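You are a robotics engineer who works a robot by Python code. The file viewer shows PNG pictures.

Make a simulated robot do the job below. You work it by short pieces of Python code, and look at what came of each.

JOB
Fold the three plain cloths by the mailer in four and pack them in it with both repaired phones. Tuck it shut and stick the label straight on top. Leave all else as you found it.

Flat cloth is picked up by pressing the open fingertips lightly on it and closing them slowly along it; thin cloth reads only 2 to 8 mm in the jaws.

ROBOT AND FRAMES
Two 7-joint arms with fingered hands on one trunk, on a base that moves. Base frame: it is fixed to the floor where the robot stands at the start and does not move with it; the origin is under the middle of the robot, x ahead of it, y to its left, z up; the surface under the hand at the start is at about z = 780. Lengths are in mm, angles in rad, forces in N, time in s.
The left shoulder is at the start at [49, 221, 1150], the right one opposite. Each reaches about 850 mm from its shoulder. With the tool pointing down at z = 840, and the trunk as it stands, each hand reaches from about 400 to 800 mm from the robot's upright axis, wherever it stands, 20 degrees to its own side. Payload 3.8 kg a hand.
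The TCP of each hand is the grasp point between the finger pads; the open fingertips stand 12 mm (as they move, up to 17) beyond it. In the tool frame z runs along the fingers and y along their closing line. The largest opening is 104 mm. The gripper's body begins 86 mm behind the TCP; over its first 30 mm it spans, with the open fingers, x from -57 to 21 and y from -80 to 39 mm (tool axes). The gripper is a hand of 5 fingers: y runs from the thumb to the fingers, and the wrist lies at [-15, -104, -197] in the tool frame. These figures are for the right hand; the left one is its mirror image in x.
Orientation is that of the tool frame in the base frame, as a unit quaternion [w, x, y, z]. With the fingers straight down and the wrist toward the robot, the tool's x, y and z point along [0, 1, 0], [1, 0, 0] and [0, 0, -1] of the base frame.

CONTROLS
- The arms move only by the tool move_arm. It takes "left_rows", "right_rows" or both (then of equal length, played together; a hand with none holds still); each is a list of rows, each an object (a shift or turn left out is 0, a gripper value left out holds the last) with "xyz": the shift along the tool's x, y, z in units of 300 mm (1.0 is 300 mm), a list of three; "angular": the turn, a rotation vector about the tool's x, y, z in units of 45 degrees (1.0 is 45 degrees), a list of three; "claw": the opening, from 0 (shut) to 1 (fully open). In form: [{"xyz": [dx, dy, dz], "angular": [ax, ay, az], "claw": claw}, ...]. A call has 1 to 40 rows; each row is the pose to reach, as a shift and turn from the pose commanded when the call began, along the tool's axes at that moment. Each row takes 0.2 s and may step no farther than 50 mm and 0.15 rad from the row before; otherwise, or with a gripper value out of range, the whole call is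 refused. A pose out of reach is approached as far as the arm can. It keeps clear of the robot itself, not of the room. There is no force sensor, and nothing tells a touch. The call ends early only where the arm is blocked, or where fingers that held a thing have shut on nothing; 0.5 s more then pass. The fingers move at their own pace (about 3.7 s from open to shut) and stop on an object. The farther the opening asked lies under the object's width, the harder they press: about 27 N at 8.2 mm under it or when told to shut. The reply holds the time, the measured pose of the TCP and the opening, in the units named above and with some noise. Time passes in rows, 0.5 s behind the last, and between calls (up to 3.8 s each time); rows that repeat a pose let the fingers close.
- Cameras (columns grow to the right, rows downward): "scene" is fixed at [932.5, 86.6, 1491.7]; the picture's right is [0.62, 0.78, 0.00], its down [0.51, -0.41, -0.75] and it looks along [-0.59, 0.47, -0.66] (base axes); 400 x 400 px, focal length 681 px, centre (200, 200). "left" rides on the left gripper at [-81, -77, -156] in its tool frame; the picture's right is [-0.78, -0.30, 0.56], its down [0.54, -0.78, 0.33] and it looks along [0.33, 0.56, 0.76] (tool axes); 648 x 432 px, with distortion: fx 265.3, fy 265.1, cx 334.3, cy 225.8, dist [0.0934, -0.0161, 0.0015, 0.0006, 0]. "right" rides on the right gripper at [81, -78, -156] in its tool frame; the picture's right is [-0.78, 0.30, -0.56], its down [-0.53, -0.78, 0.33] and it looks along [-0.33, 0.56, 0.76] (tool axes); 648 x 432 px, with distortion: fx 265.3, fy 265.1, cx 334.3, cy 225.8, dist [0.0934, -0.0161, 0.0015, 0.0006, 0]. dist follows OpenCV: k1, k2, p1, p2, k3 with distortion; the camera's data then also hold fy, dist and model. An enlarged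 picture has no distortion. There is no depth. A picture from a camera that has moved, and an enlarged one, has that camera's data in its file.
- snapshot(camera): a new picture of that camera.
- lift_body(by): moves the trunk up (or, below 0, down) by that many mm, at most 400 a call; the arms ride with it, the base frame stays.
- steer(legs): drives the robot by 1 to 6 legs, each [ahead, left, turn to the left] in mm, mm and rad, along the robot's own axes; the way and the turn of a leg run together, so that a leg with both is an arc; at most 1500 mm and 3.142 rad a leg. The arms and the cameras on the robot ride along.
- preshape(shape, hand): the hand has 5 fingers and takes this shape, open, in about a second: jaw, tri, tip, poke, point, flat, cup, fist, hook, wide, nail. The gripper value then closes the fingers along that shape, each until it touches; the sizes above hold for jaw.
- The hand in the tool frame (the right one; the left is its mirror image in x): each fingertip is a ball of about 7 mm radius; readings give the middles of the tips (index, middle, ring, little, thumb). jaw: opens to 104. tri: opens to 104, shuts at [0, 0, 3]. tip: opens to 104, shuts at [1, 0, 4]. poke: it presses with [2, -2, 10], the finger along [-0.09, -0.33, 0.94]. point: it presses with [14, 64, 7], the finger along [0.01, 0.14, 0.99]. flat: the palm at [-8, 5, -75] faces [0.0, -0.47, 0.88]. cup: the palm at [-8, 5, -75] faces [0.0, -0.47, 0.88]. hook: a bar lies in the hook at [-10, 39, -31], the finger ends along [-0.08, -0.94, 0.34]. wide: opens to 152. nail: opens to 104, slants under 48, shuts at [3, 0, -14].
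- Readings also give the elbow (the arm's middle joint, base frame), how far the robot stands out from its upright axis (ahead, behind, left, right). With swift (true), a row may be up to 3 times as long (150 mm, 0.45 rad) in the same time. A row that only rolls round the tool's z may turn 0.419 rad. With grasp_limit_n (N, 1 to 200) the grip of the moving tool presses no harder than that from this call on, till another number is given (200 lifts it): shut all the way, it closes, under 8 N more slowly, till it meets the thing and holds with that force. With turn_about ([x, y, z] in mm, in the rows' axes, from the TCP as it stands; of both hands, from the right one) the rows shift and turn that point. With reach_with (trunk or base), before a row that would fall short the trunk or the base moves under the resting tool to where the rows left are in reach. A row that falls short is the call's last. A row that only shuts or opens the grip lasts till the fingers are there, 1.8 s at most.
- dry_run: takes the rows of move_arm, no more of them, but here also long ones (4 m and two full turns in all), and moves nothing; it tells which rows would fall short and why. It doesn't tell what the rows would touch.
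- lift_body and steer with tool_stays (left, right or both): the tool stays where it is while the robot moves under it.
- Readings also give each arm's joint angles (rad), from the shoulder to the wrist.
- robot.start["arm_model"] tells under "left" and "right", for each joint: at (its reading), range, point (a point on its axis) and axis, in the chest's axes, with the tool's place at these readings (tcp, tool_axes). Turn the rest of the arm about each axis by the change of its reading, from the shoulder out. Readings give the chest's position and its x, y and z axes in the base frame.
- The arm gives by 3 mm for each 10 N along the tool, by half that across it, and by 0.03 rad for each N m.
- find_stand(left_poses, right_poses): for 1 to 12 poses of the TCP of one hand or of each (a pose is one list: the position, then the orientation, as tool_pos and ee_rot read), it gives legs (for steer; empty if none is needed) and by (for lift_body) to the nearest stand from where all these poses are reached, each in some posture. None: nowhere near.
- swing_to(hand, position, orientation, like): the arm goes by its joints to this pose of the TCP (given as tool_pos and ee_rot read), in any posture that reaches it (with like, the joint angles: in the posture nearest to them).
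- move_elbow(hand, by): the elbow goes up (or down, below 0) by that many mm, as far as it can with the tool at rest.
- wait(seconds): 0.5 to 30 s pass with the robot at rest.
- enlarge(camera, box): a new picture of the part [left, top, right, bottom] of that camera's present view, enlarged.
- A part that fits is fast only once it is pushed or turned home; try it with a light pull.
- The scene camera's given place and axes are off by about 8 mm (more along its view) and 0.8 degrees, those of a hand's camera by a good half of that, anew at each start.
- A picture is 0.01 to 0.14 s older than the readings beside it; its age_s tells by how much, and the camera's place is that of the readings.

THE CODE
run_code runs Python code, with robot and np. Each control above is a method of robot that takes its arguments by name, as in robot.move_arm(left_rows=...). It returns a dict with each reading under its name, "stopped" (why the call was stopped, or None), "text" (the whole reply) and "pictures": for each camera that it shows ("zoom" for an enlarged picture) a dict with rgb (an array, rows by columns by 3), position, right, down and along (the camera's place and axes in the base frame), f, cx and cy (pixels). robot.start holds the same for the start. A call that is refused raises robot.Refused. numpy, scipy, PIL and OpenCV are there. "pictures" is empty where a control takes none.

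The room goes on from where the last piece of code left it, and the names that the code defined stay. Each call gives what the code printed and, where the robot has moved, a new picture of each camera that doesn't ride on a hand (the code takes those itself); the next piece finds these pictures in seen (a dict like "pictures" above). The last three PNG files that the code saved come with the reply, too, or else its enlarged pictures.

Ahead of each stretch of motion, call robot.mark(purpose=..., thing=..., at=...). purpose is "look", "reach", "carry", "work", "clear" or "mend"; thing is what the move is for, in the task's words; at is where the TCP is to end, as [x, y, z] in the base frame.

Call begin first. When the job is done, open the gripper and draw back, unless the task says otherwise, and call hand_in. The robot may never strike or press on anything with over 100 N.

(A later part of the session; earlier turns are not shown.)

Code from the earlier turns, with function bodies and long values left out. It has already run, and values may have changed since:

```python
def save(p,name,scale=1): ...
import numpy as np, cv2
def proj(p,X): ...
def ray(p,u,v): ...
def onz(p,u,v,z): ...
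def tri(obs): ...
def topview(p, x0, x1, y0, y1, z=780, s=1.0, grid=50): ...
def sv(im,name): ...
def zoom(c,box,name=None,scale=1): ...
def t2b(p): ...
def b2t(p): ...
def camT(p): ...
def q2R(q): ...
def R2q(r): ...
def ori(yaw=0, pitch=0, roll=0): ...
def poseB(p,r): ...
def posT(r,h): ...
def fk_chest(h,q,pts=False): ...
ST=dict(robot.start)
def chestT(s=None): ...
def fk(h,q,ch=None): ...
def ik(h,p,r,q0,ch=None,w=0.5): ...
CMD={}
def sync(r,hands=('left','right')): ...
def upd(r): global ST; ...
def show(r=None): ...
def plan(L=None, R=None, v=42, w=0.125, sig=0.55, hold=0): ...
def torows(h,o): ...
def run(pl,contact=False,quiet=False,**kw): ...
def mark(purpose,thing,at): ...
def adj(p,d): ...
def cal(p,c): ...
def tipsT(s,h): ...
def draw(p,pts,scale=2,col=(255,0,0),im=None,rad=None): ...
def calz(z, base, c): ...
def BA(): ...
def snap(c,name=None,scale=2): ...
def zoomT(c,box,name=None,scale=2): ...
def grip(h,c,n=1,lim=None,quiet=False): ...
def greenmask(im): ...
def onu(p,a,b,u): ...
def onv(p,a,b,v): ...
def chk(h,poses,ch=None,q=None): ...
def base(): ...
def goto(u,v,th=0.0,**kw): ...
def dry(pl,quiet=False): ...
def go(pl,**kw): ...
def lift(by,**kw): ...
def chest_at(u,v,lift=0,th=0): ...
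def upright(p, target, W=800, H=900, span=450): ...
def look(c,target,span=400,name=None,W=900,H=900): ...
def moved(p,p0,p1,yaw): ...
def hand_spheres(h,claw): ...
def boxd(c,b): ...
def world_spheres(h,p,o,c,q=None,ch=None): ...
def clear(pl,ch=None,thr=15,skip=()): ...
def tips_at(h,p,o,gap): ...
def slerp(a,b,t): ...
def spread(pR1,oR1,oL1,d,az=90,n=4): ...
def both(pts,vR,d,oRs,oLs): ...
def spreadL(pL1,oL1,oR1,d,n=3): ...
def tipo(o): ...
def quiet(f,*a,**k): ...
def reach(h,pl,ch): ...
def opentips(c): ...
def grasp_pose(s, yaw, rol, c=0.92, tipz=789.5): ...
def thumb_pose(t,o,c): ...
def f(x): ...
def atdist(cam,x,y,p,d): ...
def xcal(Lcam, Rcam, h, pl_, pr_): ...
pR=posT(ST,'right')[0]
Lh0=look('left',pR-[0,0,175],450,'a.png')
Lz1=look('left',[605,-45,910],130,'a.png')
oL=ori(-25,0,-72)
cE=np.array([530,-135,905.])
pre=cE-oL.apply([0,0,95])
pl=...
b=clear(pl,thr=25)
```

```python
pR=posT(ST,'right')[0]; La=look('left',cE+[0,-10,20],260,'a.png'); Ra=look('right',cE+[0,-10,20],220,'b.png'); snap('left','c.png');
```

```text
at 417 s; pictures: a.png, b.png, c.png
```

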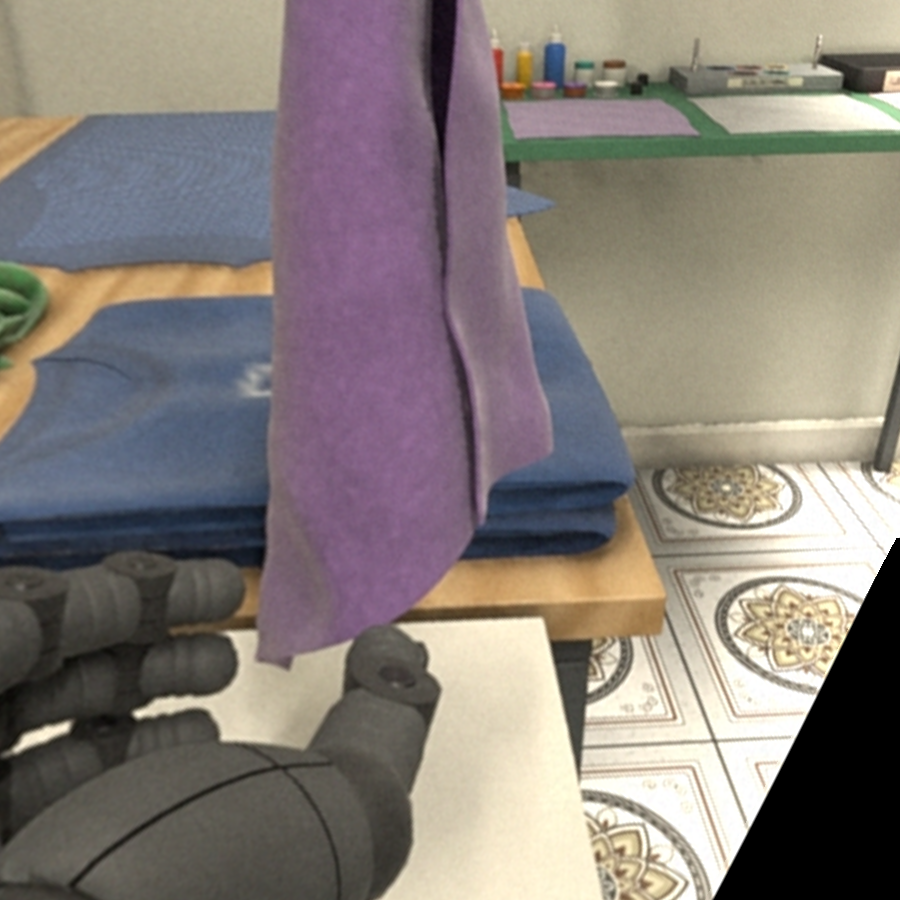

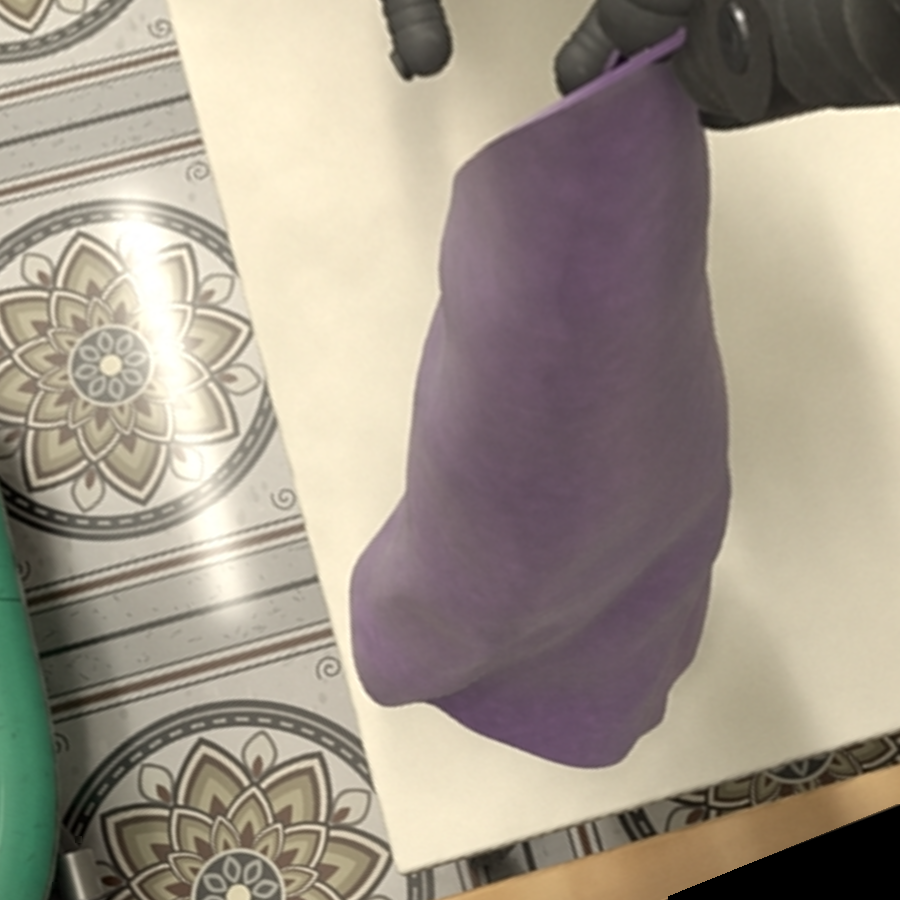

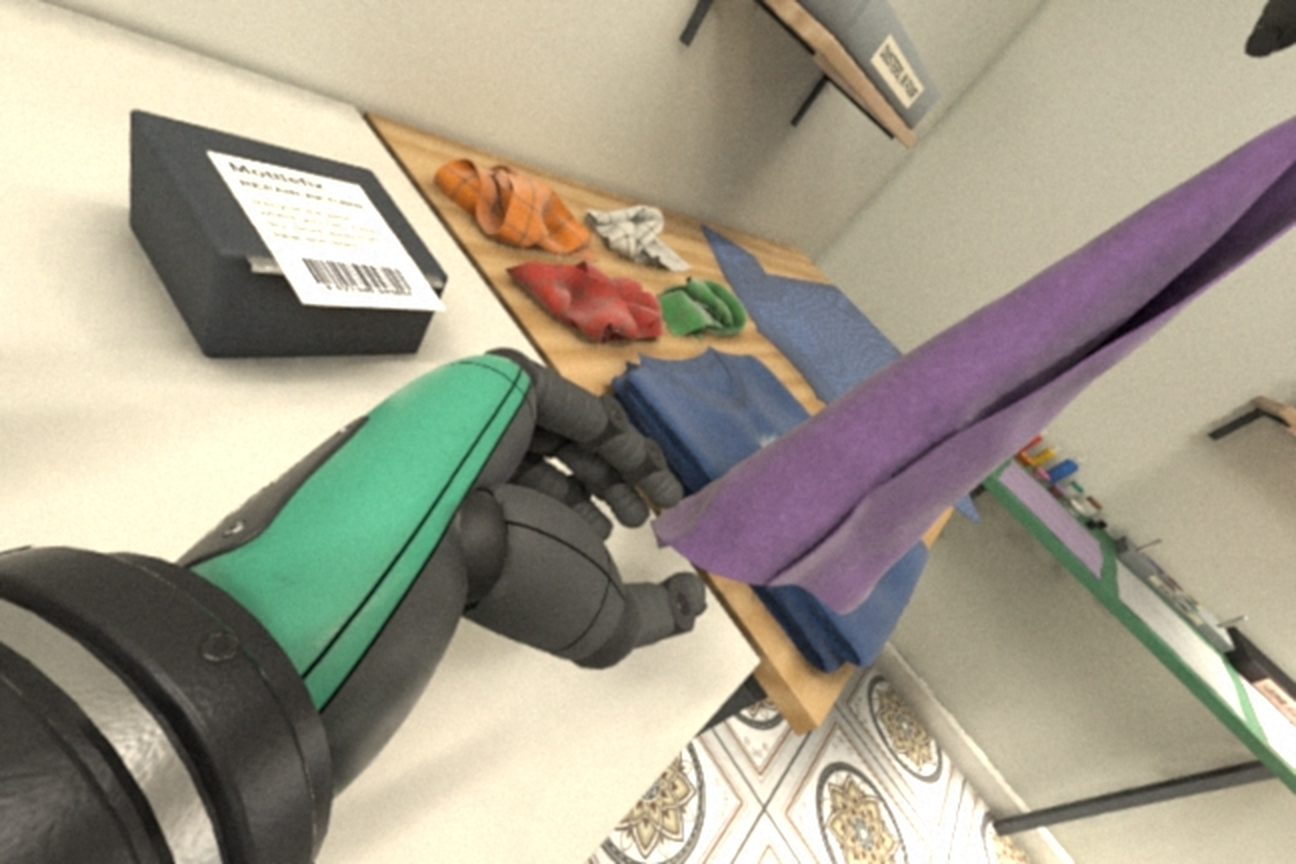

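```python
for yaw in (50,60,70):
    Lm=moved(Lz1,np.array([586.6,-79.7,1160.9]),pR,yaw)
    X,e=tri([(Lm,529,543),(La,481,524)]); X2,e2_=tri([(Lm,698,840),(La,288,668)]); print(yaw,X.round(),e.round(1),np.linalg.norm(X-pR).round(),'tip',X2.round(),e2_.round(1),np.linalg.norm(X2-pR).round())
print(La['position'].round()); print([onz(La,481,524,z).round() for z in (915,910,905,900)])
print('robot-side lobe',tri([(La,550,440),(Ra,352,610)]))
```

```text
50 [ 522. -142.  903.] [1.8 1.8] 261.0 tip [ 587. -181.  808.] [3.6 3.6] 355.0
60 [ 522. -147.  900.] [2.4 2.4] 264.0 tip [ 586. -176.  811.] [4.8 4.8] 351.0
70 [ 522. -152.  897.] [3.1 3.1] 266.0 tip [ 584. -171.  814.] [6. 6.] 348.0
[ 546.   95. 1063.]
[array([ 523., -121.,  915.]), array([ 522., -129.,  910.]), array([ 522., -136.,  905.]), array([ 521., -143.,  900.])]
robot-side lobe (array([ 496.06, -173.96,  910.82]), array([0.51, 0.51]))
at 417 s; pictures: none, as the robot has not moved
```

```python
cP=np.array([522,-140,903.]); oL=ori(-22,0,-76); x_,y_,z_=[oL.apply(a) for a in np.eye(3)]
base=cP-np.array([1.5,2,0])+np.array([1,0,13])-oL.apply([-3,0,3.5])
wp=[(base-9*y_-50*z_,oL,0.25),(base-9*y_-22*z_,oL,0.25,2),(base-4*y_-6*z_,oL,0.25,3)]
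pl=plan(L=wp,v=[22,12,8]); r=go(pl); La2=look('left',cP+[0,0,15],150,'a.png'); Ra2=look('right',cP+[0,0,15],160,'b.png')
```

```text
left p [ 521.5 -131.2  915.6] y [ 0.93 -0.38 -0.  ] z [-0.37 -0.9  -0.25] gap 25.5 q [ 0.86  0.45 -1.08  1.6   1.79 -0.44  0.43] elb [286. 341. 955.]
right p [ 554.3 -168.7 1160.6] y [0.18 0.98 0.09] z [-0.22  0.13 -0.97] gap 0.0 q [ 1.58  0.66 -0.7   1.24  1.91 -1.88 -0.55] elb [ 340. -368. 1142.]
t 418.9 base [49.7 17.4] 0.004 chest [  56.   16. 1157.] bow 7.8 [-229.0, 227.0] stopped None
at 419 s; pictures: scene, a.png, b.png
```

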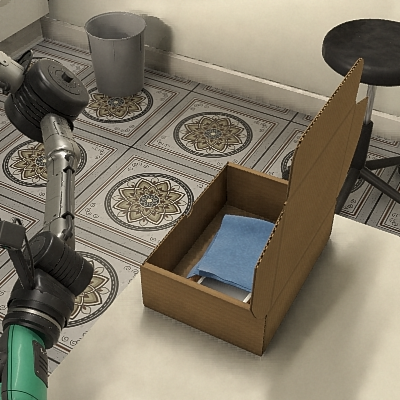

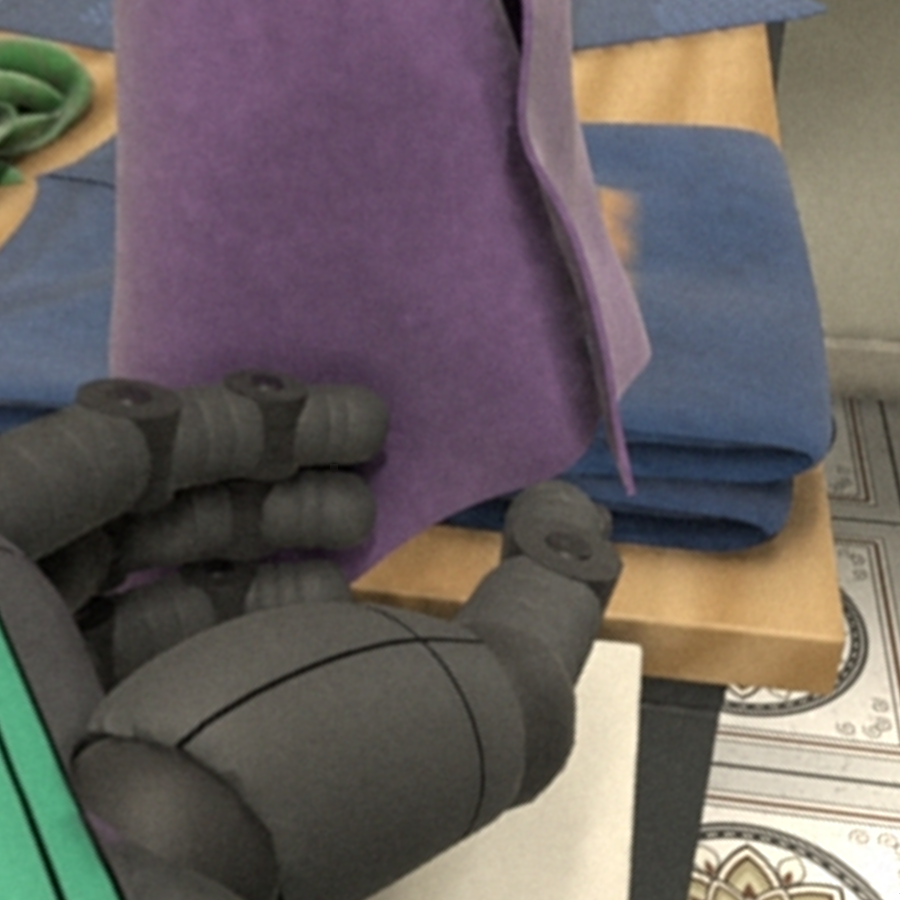

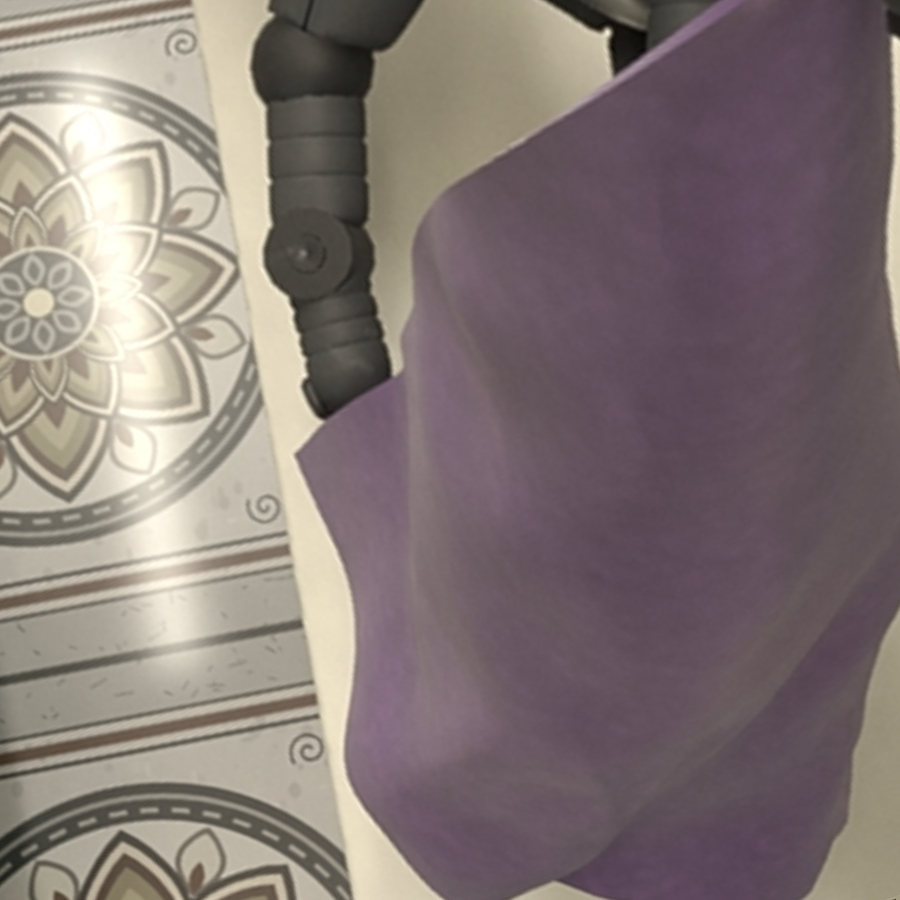

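```python
T=tipsT(ST,'left'); X=La2['position']+ray(La2,548,525)*np.linalg.norm(T[4]-La2['position']); r_=ray(Ra2,348,378); d=X-Ra2['position']; sh=d-r_*(d@r_); print('thumb seen-read',(X-T[4]).round(1),'shift',sh.round(1))
Rq=dict(Ra2); Rq['position']=Ra2['position']+sh; p,o=posT(ST,'left')
def best(La_,a,Rb_,pts):
    pts=np.array(pts,float); c=[tri([(La_,*a),(Rb_,*(pts[i]+(pts[i+1]-pts[i])*t))]) for i in range(len(pts)-1) for t in np.linspace(0,1,30)]
    return min(c,key=lambda x:x[1].sum())
cP,e=tri([(La2,632,495),(Rq,296,455)]); print('corner',cP.round(1),e.round(1),np.linalg.norm(cP-pR).round(),o.inv().apply(cP-p).round(1))
k,e=best(La2,(610,385),Rq,[(296,455),(340,408),(403,372)]); print('edge up',k.round(1),e.round(1),o.inv().apply(k-p).round(1))
m,e=tri([(La2,617,403),(Rq,350,590)]); print('lower edge',m.round(1),e.round(1),o.inv().apply(m-p).round(1))
m2,e=tri([(La2,650,360),(Rq,347,760)]); print('lobe',m2.round(1),e.round(1),o.inv().apply(m2-p).round(1))
print('inner bulge',[onz(La2,590,450,z).round() for z in (915,905,895)]); print(ST['left_fingertips'])
```

```text
thumb seen-read [ 3.4 -0.6  0.9] shift [-2.4 -3.1 -1. ]
corner [ 492.  -137.8  913.8] [0.5 0.5] 257.0 [ -2.5 -24.9  17.2]
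edge up [ 496.5 -140.4  933.1] [0.1 0.1] [-21.4 -19.7  13.1]
lower edge [ 496.3 -164.   914.4] [1.2 1.2] [ -8.7 -11.   39. ]
lobe [ 490.3 -192.3  907. ] [1.2 1.2] [-8.5 -5.9 68.4]
inner bulge [array([ 499., -148.,  915.]), array([ 499., -162.,  905.]), array([ 499., -176.,  895.])]
[[-6.3, 20.0, 4.5], [10.9, 19.5, 4.1], [27.6, 20.9, -0.8], [42.5, 22.5, -12.1], [0.4, -21.3, 2.6]]
at 419 s; pictures: none, as the robot has not moved
```

```python
def fing_pose(f,o,c): return np.array(f,float)-o.apply([-6,52*c+7,4])
f0=tipsT(ST,'left')[0]; print(f0); o1=ori(-20,0,-76)
wp=[(fing_pose(f0+[-8,1,1],o1,0.42),o1,0.42,4),(fing_pose(f0+[-26,0,3],o1,0.42),o1,0.42,3)]
pl=plan(L=wp,v=8); r=go(pl); La3=look('left',cP+[0,0,8],150,'a.png'); Ra3=look('right',cP+[0,-10,8],160,'b.png'); print(tipsT(ST,'left').round(1))
```

```text
[ 537.82 -144.21  920.56]
left p [ 486.5 -129.7  919. ] y [ 0.94 -0.34  0.  ] z [-0.33 -0.91 -0.24] gap 42.2 q [ 0.88  0.56 -1.2   1.78  1.59 -0.28  0.7 ] elb [281. 368. 966.]
right p [ 554.2 -168.7 1160.6] y [0.18 0.98 0.09] z [-0.22  0.13 -0.97] gap 0.0 q [ 1.58  0.66 -0.7   1.24  1.91 -1.88 -0.55] elb [ 340. -368. 1142.]
t 421.3 base [49.7 17.4] 0.004 chest [  56.   16. 1156.] bow 7.9 [-229.0, 227.0] stopped None
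[[ 512.1 -144.1  923.3]
 [ 513.1 -140.8  907.7]
 [ 516.1 -133.9  892.5]
 [ 523.1 -119.8  880.2]
 [ 458.3 -122.6  917.9]]
at 422 s; pictures: scene, a.png, b.png
```

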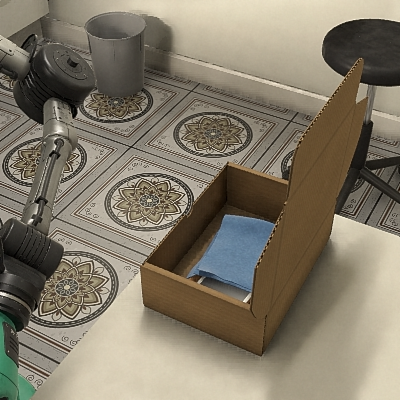

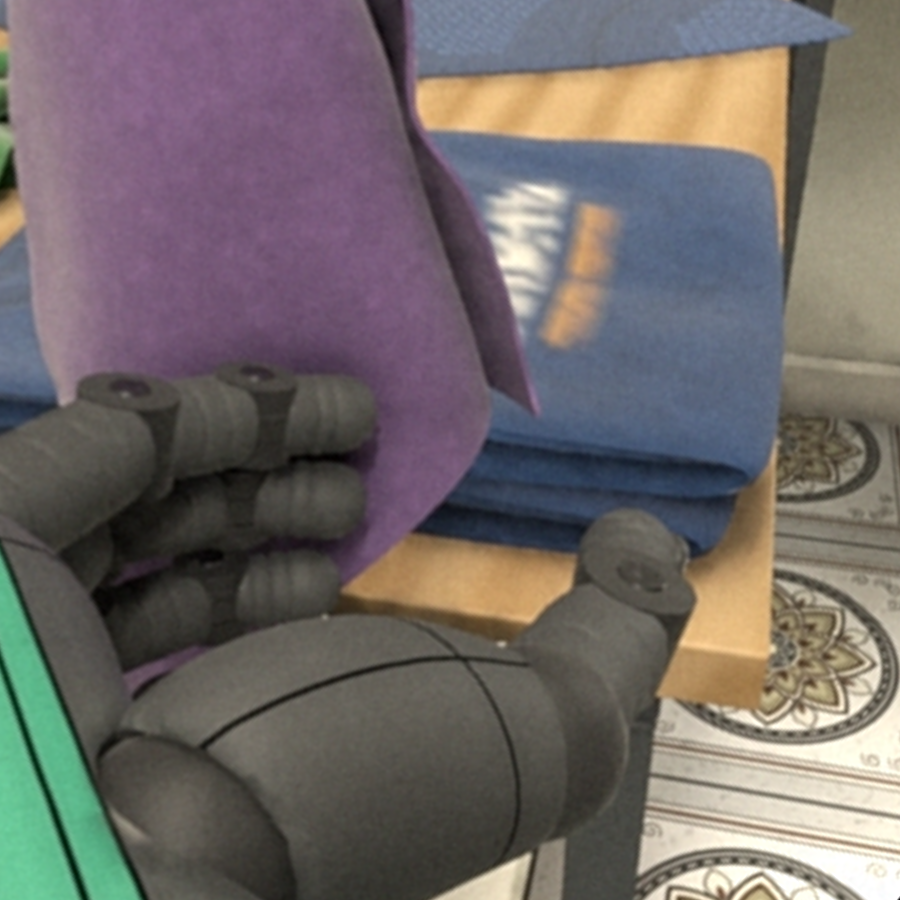

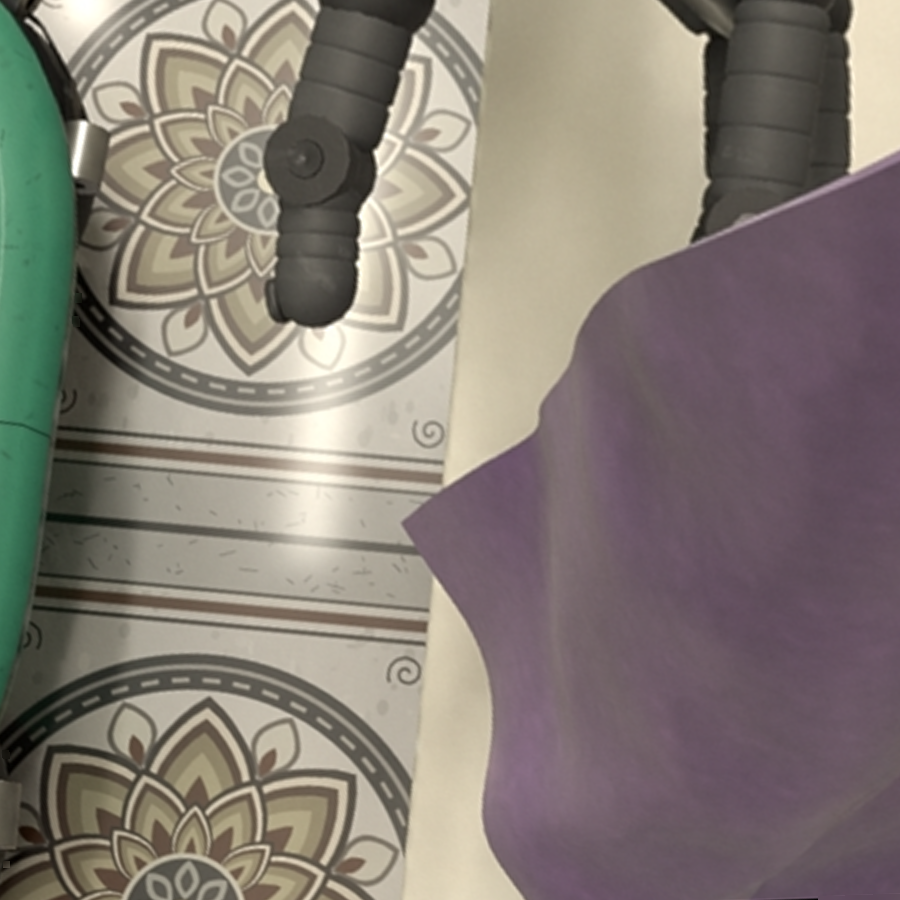

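```python
T=tipsT(ST,'left'); X=La3['position']+ray(La3,631,558)*np.linalg.norm(T[4]-La3['position']); r_=ray(Ra3,315,287); d=X-Ra3['position']; sh=d-r_*(d@r_); print('thumb seen-read',(X-T[4]).round(1),'shift',sh.round(1))
Rq=dict(Ra3); Rq['position']=Ra3['position']+sh; p,o=posT(ST,'left')
cP,e=tri([(La3,537,415),(Rq,402,523)]); print('corner',cP.round(1),e.round(1),np.linalg.norm(cP-pR).round(),o.inv().apply(cP-p).round(1))
k,e=best(La3,(512,305),Rq,[(402,523),(470,470),(537,433)]); print('edge up',k.round(1),e.round(1),o.inv().apply(k-p).round(1))
m,e=best(La3,(492,387),Rq,[(402,523),(480,640),(493,720)]); print('lower edge',m.round(1),e.round(1),o.inv().apply(m-p).round(1))
print('inner bulge ray',[onz(La3,490,420,z).round() for z in (922,915,908,900)]); print(La3['position'].round())
```

```text
thumb seen-read [ 1.6  0.5 -0.6] shift [-4.6 -3.5 -0.7]
corner [ 480.5 -163.7  913.8] [0.7 0.7] 258.0 [-3.2  6.1 34.2]
edge up [ 486.6 -163.   936.5] [0.1 0.1] [-24.5  11.6  26.1]
lower edge [ 492.5 -178.7  909.1] [0.1 0.1] [-1.  22.5 45.1]
inner bulge ray [array([ 487., -148.,  922.]), array([ 489., -158.,  915.]), array([ 491., -169.,  908.]), array([ 493., -180.,  900.])]
[ 455.   25. 1039.]
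at 422 s; pictures: none, as the robot has not moved
```

```python
f0=tipsT(ST,'left')[0]; o1=ori(3,0,-77); o2=ori(22,0,-78)
wp=[(fing_pose(f0+[4,-9,0],o1,0.42),o1,0.42),(fing_pose(f0+[10,-24,0],o2,0.42),o2,0.42)]
pl=plan(L=wp,v=8,w=0.1); clear(pl,thr=20); r=go(pl); La4=look('left',cP+[5,-5,8],150,'a.png'); Ra4=look('right',cP+[5,-10,8],160,'b.png'); print(tipsT(ST,'left').round(1))
```

```text
clearance (mm,row,sphere): ok
left p [ 492.8 -174.3  918.1] y [ 0.93  0.38 -0.  ] z [ 0.37 -0.91 -0.21] gap 42.2 q [ 1.09  0.3  -1.68  1.91  2.65  1.13 -0.14] elb [328. 295. 982.]
right p [ 554.3 -168.7 1160.6] y [0.18 0.98 0.09] z [-0.22  0.13 -0.97] gap 0.0 q [ 1.58  0.66 -0.7   1.24  1.91 -1.88 -0.55] elb [ 340. -368. 1142.]
t 425.5 base [49.7 17.4] 0.004 chest [  56.   15. 1157.] bow 7.8 [-229.0, 227.0] stopped None
[[ 521.4 -167.6  922.5]
 [ 520.  -165.   906.8]
 [ 517.7 -158.3  891.3]
 [ 513.5 -143.6  878.5]
 [ 467.2 -188.1  917.2]]
at 426 s; pictures: scene, a.png, b.png
```

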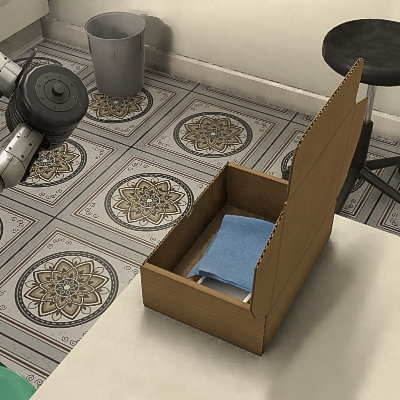

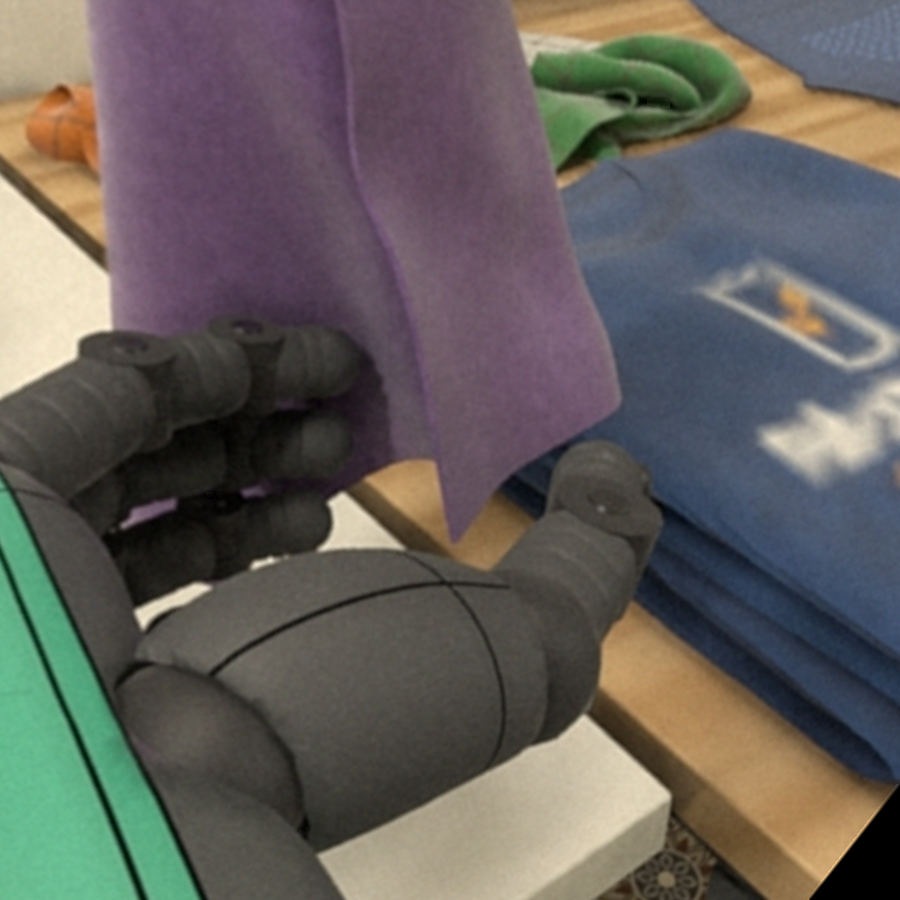

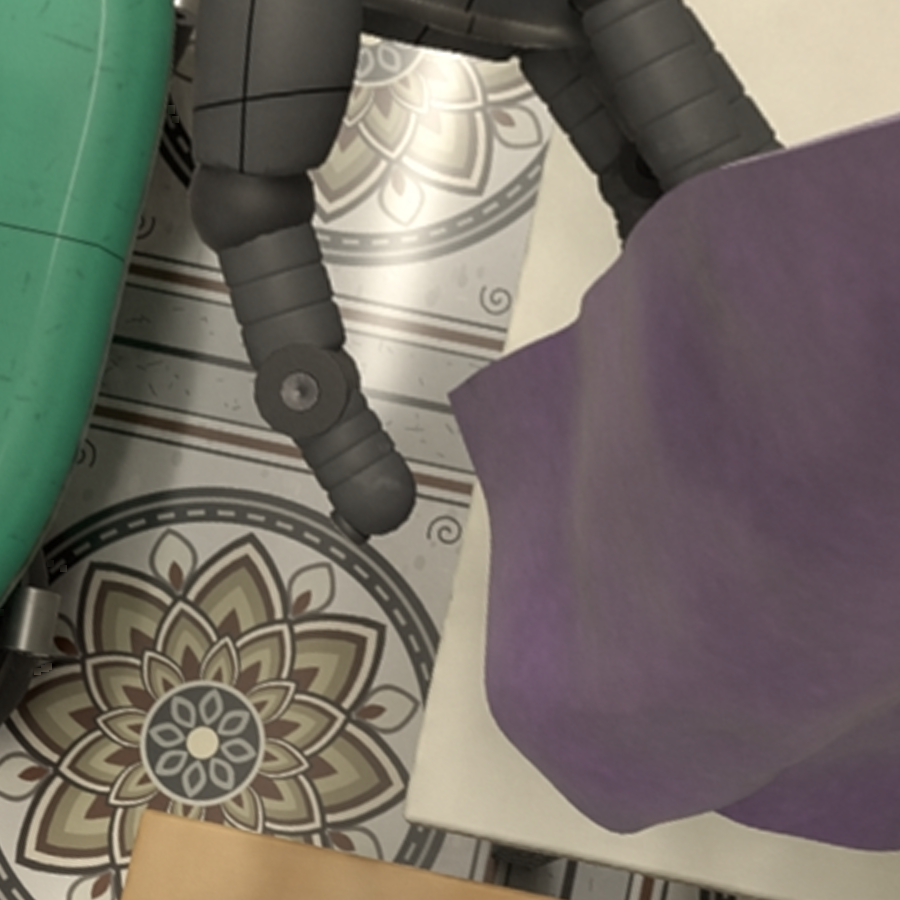

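```python
T=tipsT(ST,'left'); X=La4['position']+ray(La4,597,485)*np.linalg.norm(T[4]-La4['position']); r_=ray(Ra4,377,495); d=X-Ra4['position']; sh=d-r_*(d@r_); print('thumb seen-read',(X-T[4]).round(1),'shift',sh.round(1))
Rq=dict(Ra4); Rq['position']=Ra4['position']+sh; p,o=posT(ST,'left')
cP,e=tri([(La4,456,543),(Rq,448,396)]); print('corner',cP.round(1),e.round(1),np.linalg.norm(cP-pR).round(),o.inv().apply(cP-p).round(1))
k,e=best(La4,(430,420),Rq,[(448,396),(510,352),(578,318)]); print('edge up',k.round(1),e.round(1),o.inv().apply(k-p).round(1))
m,e=best(La4,(515,470),Rq,[(448,396),(484,500),(491,580),(487,700)]); print('lower edge',m.round(1),e.round(1),o.inv().apply(m-p).round(1))
for z in (916,912,908,904): X=onz(La4,410,459,z); print('inner bottom edge',X.round(),o.inv().apply(X-p).round(),np.linalg.norm(X-pR).round())
print(ST['left_fingertips'])
```

```text
thumb seen-read [ 1.2  1.6 -0.5] shift [-5.9 -3.  -0.1]
corner [ 477.  -164.2  909.5] [0.5 0.5] 263.0 [ 11.7 -10.7 -13.2]
edge up [ 483.2 -163.   931.6] [0. 0.] [-10.3  -4.6 -16.6]
lower edge [ 488.1 -185.4  908.2] [0.1 0.1] [ 7.9 -8.5 10.4]
inner bottom edge [ 494. -166.  916.] [ 4.  4. -6.] 252.0
inner bottom edge [ 498. -169.  912.] [ 6.  7. -1.] 255.0
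inner bottom edge [ 503. -172.  908.] [ 9. 10.  4.] 258.0
inner bottom edge [ 507. -175.  904.] [12. 13.  9.] 261.0
[[-5.3, 29.0, 3.6], [10.7, 28.8, 4.0], [27.3, 29.2, 0.4], [43.0, 30.9, -11.8], [0.3, -28.9, 3.2]]
at 426 s; pictures: none, as the robot has not moved
```

```python
p,o=CMD['left']; o3=ori(14,0,-78); p1=p+o.apply([1,-2,-9])
pl=plan(L=[(p+(p1-p)*0.7,ori(17,0,-78),0.3,3),(p1,o3,0.17,4)],v=5); r=go(pl); La5=look('left',p1,110,'a.png'); Ra5=look('right',p1,120,'b.png'); print(ST['left_fingertips'])
```

```text
left p [ 487.4 -166.4  919.2] y [ 0.97  0.24 -0.  ] z [ 0.23 -0.95 -0.21] gap 13.7 q [ 1.13  0.4  -1.69  1.95  2.65  0.93 -0.12] elb [328. 324. 996.]
right p [ 554.2 -168.7 1160.6] y [0.18 0.98 0.09] z [-0.22  0.13 -0.97] gap 0.0 q [ 1.58  0.66 -0.7   1.24  1.91 -1.88 -0.55] elb [ 340. -368. 1142.]
t 428.5 base [49.7 17.4] 0.004 chest [  56.   16. 1157.] bow 7.8 [-229.0, 227.0] stopped None
[[-6.2, 10.9, 2.7], [10.7, 13.0, 2.9], [28.3, 11.3, -0.3], [43.4, 12.1, -12.4], [-0.7, -6.4, -0.2]]
at 429 s; pictures: scene, a.png, b.png
```

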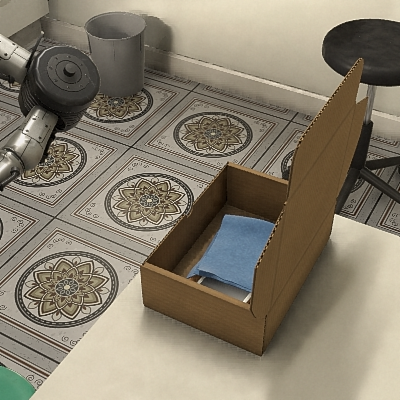

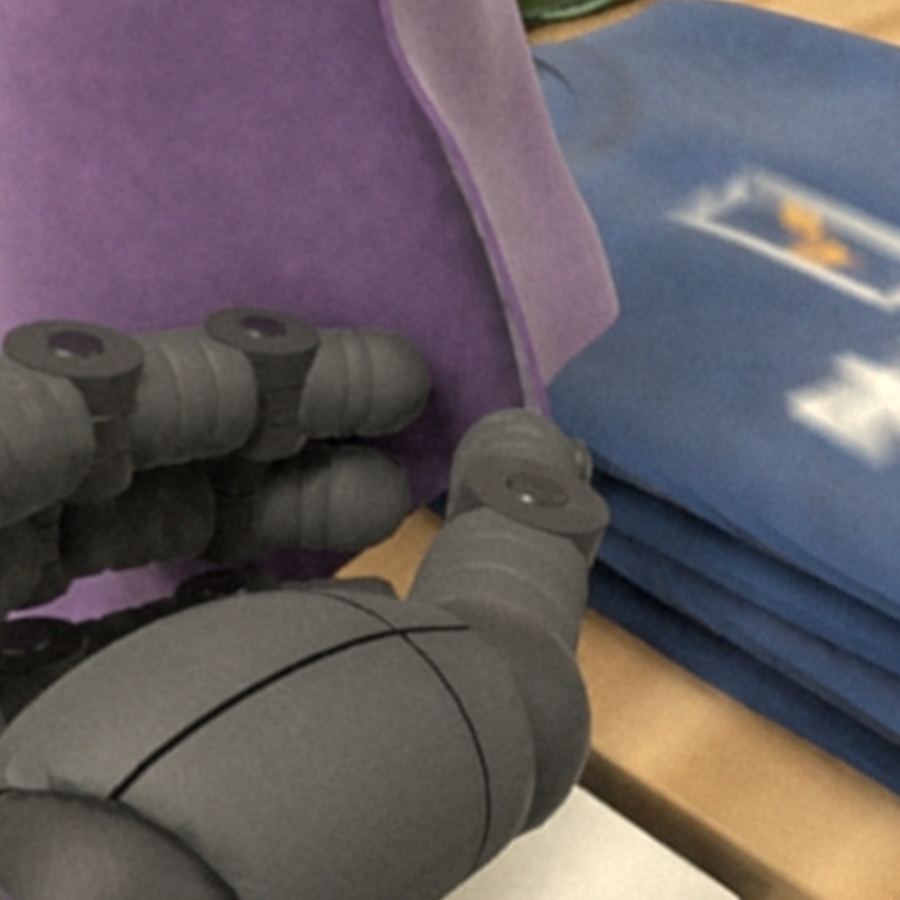

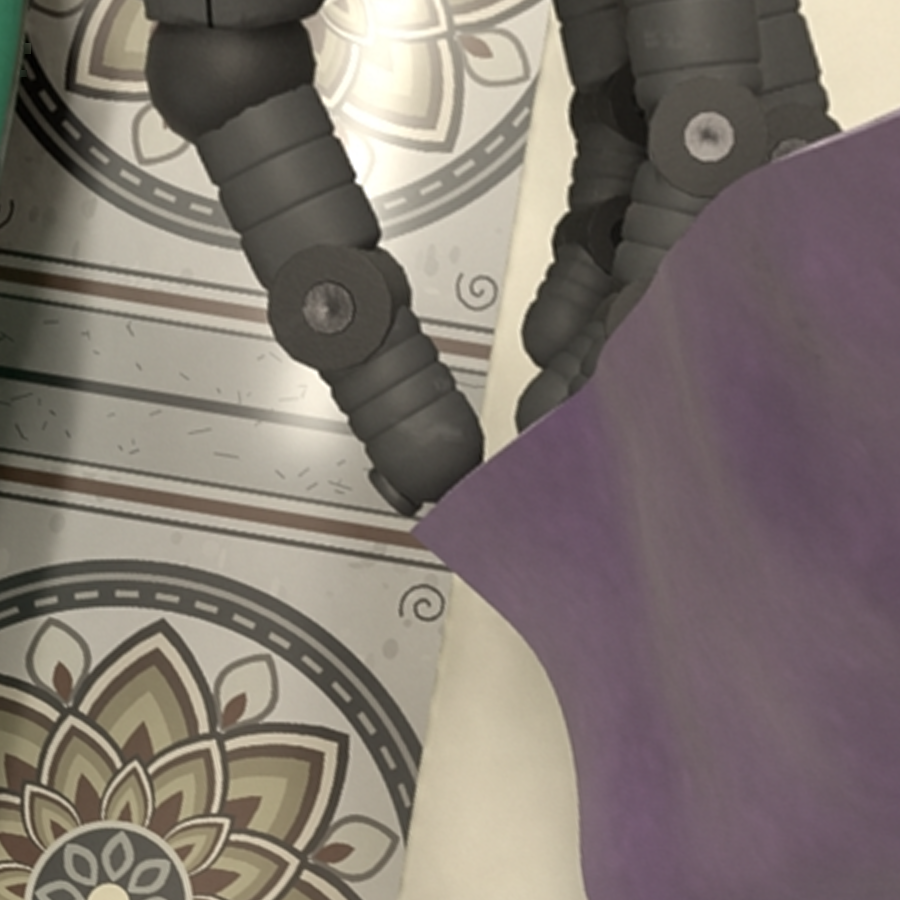

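```python
Rq=dict(Ra5); Rq['position']=Ra5['position']+sh; p,o=posT(ST,'left')
for a in [(541,405),(515,310),(470,185)]:
    k,e=best(La5,a,Rq,[(412,531),(490,460),(590,380),(660,260)]); print('edge',k.round(1),e.round(1),o.inv().apply(k-p).round(1),np.linalg.norm(k-pR).round())
cP=atdist(Rq,412,531,pR,260); print('corner',cP.round(1),o.inv().apply(cP-p).round(1))
m,e=best(La5,(552,378),Rq,[(412,531),(520,630),(570,740),(580,890)]); print('lower edge',m.round(1),e.round(1),o.inv().apply(m-p).round(1))
print(tipsT(ST,'left').round(1))
```

```text
edge [ 482.5 -177.3  923.1] [0.1 0.1] [-5.7 -7.4  8.4] 249.0
edge [ 486.  -175.7  935.9] [0.1 0.1] [-18.1  -3.6   5. ] 235.0
edge [ 491.  -173.2  951.4] [0.1 0.1] [-33.    1.8   0.6] 219.0
corner [ 478.5 -180.1  912.5] [  4.3 -11.9  12.3]
lower edge [ 491.1 -189.1  917.7] [0. 0.] [-3.2 -1.9 22.8]
[[ 498.9 -167.6  924.7]
 [ 500.2 -163.9  908.1]
 [ 496.9 -157.8  891.6]
 [ 494.1 -143.1  879.3]
 [ 481.2 -167.9  919.9]]
at 429 s; pictures: none, as the robot has not moved
```

```python
mark('mend','purple cloth, second corner',[490,-180,917])
def fpose(f,o,yf): return np.array(f,float)-o.apply([-6,yf,3.3])
f0=tipsT(ST,'left')[0]; o1=ori(14,0,-78); o2=ori(37,0,-80); f1=f0+[5,-6.5,-2]
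wp=[(fpose(f0,o1,24.5),o1,0.34,4),(fpose(f1,o2,26),o2,0.36)]
pl=plan(L=wp,v=6,w=0.1); b=clear(pl,thr=20); r=go(pl); La6=look('left',f1+[-12,-8,-3],110,'a.png'); Ra6=look('right',f1+[-12,-8,-3],120,'b.png'); print(tipsT(ST,'left').round(1),ST['left_fingertips'])
```

```text
clearance (mm,row,sphere): ok
left p [ 480.5 -185.9  917.2] y [ 0.8  0.6 -0. ] z [ 0.59 -0.79 -0.17] gap 37.4 q [ 0.96  0.1  -1.66  1.8   2.52  1.46 -0.15] elb [307. 237. 949.]
right p [ 554.3 -168.6 1160.6] y [0.18 0.98 0.09] z [-0.22  0.13 -0.97] gap 0.0 q [ 1.58  0.66 -0.7   1.24  1.91 -1.88 -0.55] elb [ 340. -368. 1142.]
t 431.5 base [49.7 17.4] 0.004 chest [  56.   16. 1156.] bow 7.8 [-229.0, 227.0] stopped None
[[ 504.5 -174.2  922.1]
 [ 502.7 -172.3  905.3]
 [ 498.  -165.9  890. ]
 [ 491.2 -153.8  876.6]
 [ 461.4 -203.5  916.5]] [[-5.8, 26.2, 4.2], [11.3, 25.9, 4.5], [27.7, 26.0, -0.6], [43.3, 27.9, -11.8], [0.3, -25.9, 2.6]]
at 432 s; pictures: scene, a.png, b.png
```

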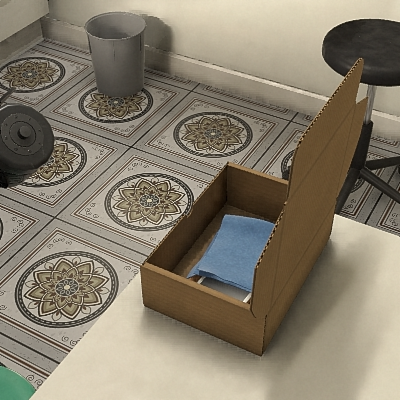

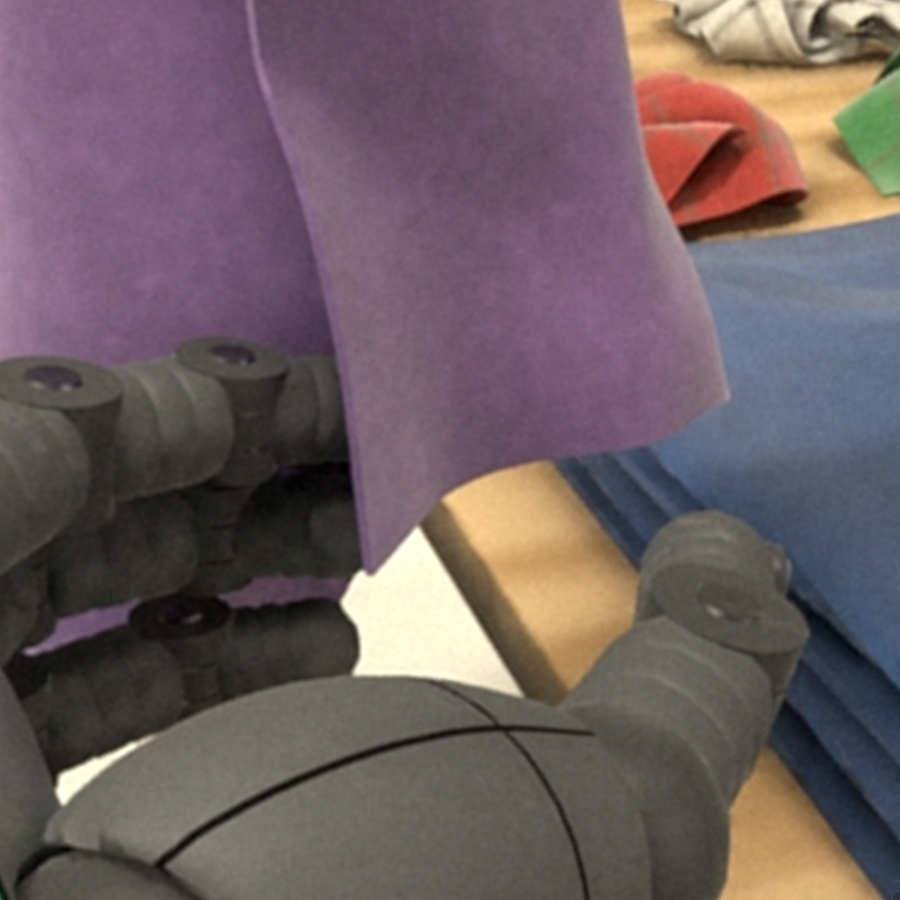

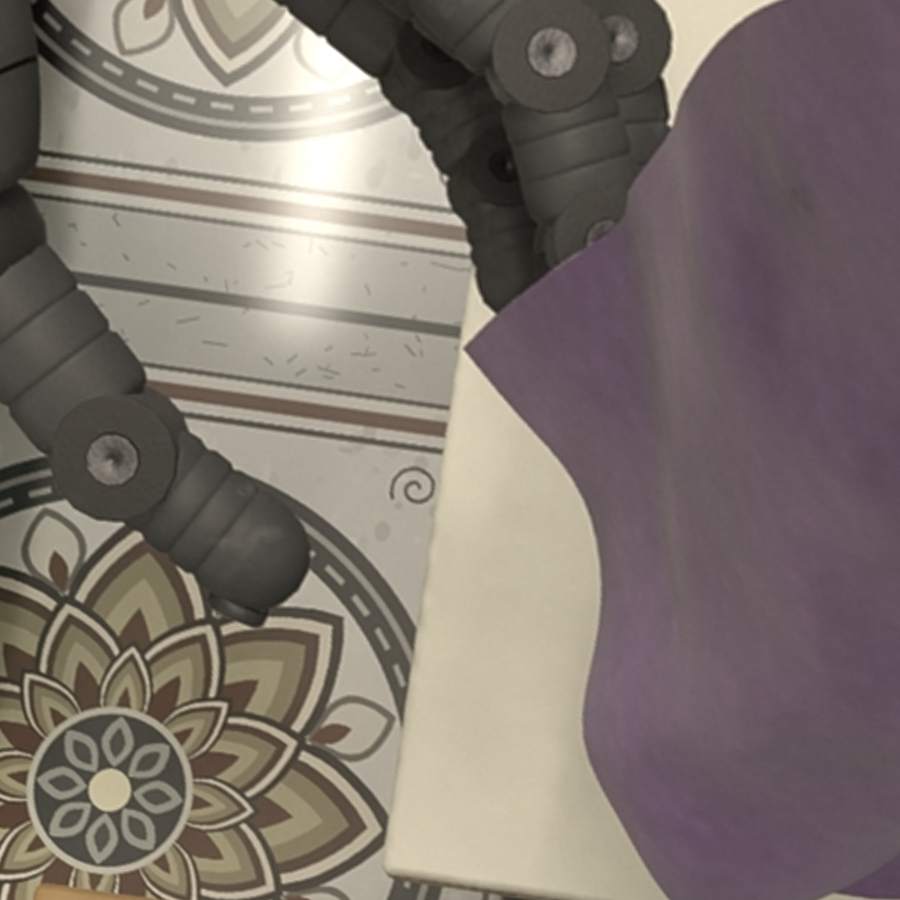

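```python
Rq=dict(Ra6); Rq['position']=Ra6['position']+sh; p,o=posT(ST,'left')
cP,e=tri([(La6,370,575),(Rq,464,349)]); ct=o.inv().apply(cP-[1,1.5,0]-p); print('corner',cP.round(1),e.round(1),ct.round(1))
k,e=best(La6,(346,420),Rq,[(464,349),(560,268),(620,225)]); kt=o.inv().apply(k-[1,1.5,0]-p); print('edge',kt.round(1),e.round(1))
if -20<ct[2]<-4 and 4<ct[0]<18:
    f0=p+o.apply([-6,26,3.3]); dz=max(0,-9.5-kt[2]); o=CMD['left'][1]; f1=f0-o.apply([0,0,min(dz,4)])
    rows=[]
    for i,c in enumerate([0.31,0.26,0.21,0.16,0.11,0.06,0,0,0,0,0]):
        rows.append((fpose(f0+(f1-f0)*min(1,(i+1)/5),o,max(6,52*min(0.36,c+0.05)+5)),o,c))
    r=run({'left':rows},grasp_limit_n=12); La7=look('left',f1+[-5,-5,-3],110,'a.png'); Ra7=look('right',f1+[-5,-5,-3],120,'b.png'); print(ST['left_fingertips'])
```

```text
corner [ 485.6 -169.2  908.5] [0.2 0.2] [10.2 12.4 -8. ]
edge [-9.3 16.2 -9.4] [0. 0.]
left p [ 495.3 -175.2  916.8] y [0.8 0.6 0. ] z [ 0.59 -0.79 -0.17] gap 0.0 q [ 0.96  0.14 -1.64  1.8   2.53  1.42 -0.14] elb [310. 249. 951.]
right p [ 554.2 -168.7 1160.5] y [0.18 0.98 0.09] z [-0.22  0.13 -0.97] gap 0.0 q [ 1.58  0.66 -0.7   1.24  1.91 -1.88 -0.55] elb [ 340. -368. 1142.]
t 434.3 base [49.7 17.4] 0.004 chest [  56.   15. 1156.] bow 7.8 [-229.0, 227.0] stopped None
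[[-7.3, 3.9, 5.4], [10.7, 0.9, 4.3], [27.9, -0.5, 0.6], [43.4, 2.0, -12.9], [0.1, -9.8, 3.8]]
at 436 s; pictures: scene, a.png, b.png
```

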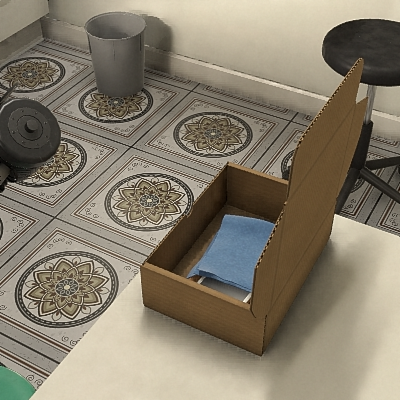

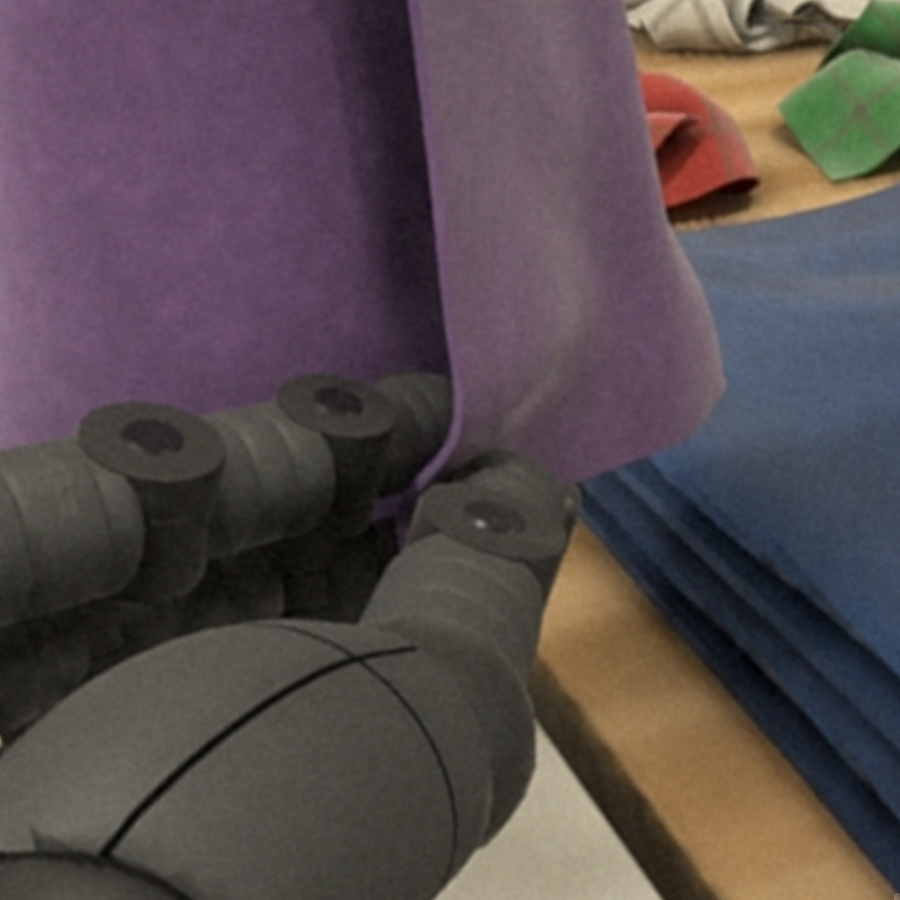

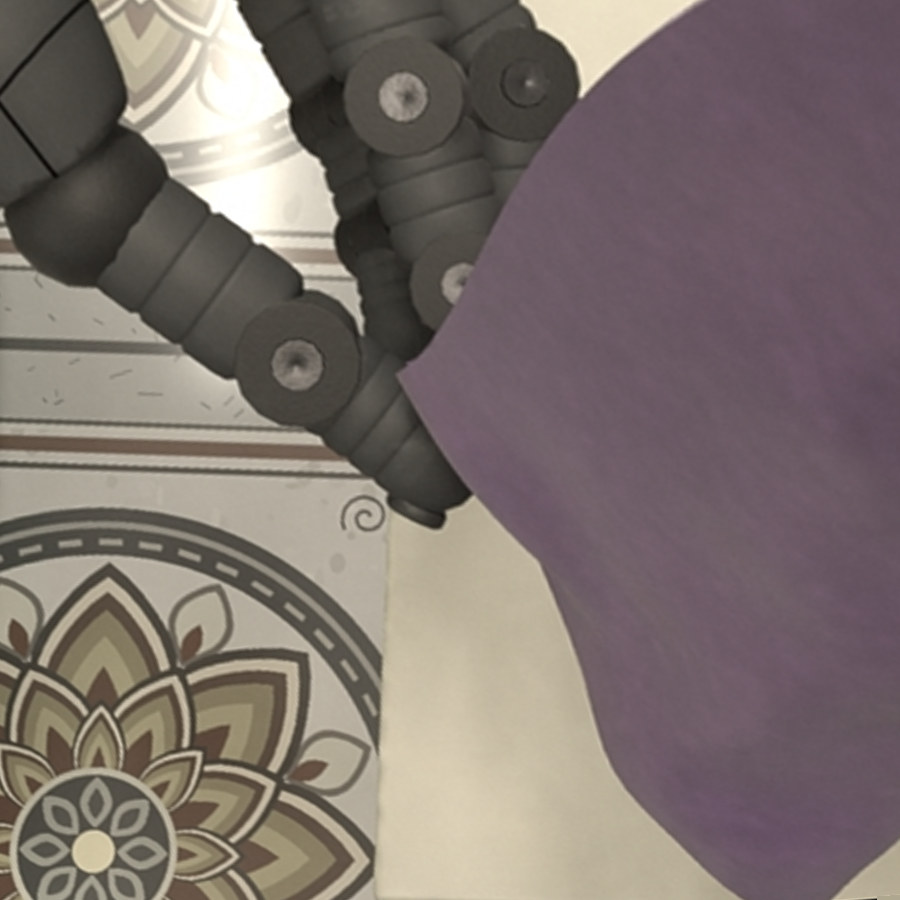

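```python
mark('work','spread and fold purple cloth',[470,73,1047])
Lw,Rw=spread([470,-168,1047],ori(18,4,16),ori(-10,4,-12),240,n=6)
oLs=[ori(5,0,-76),ori(-18,0,-68),ori(-22,0,-54),ori(-18,2,-38),ori(-14,3,-24),ori(-10,4,-12)]
Lw=[(w[0],oo,None) for w,oo in zip(Lw,oLs)]
pl=plan(L=Lw,R=Rw,v=32,w=0.11); b=clear(pl,thr=20)
D=[np.linalg.norm(a[0]-b_[0]) for a,b_ in zip(pl['left'],pl['right'])]; print(np.round(D))
if dry(pl) and all(x[0]>=8 for x in b.values()):
    r=run(pl); c_=[470,-48,930]; look('left',c_,420,'a.png'); look('right',c_,420,'b.png')
```

```text
clearance (mm,row,sphere): ok
[249. 246. 242. 239. 237. 235. 233. 233. 234. 234. 233. 234. 233. 233. 233. 233. 234. 235. 238. 240.]
dry 20 rows: left hand would fall short: row 15, 16, 17, 18, 19, 20 (row 15: joint 3, 5 at its end (1 is at the shoulder); short by 20.0 mm and 0.122 rad; another posture of the arm reaches the last pose; with reach_with the robot looks for a place from which the rows are in reach)
at 437 s; pictures: scene
```

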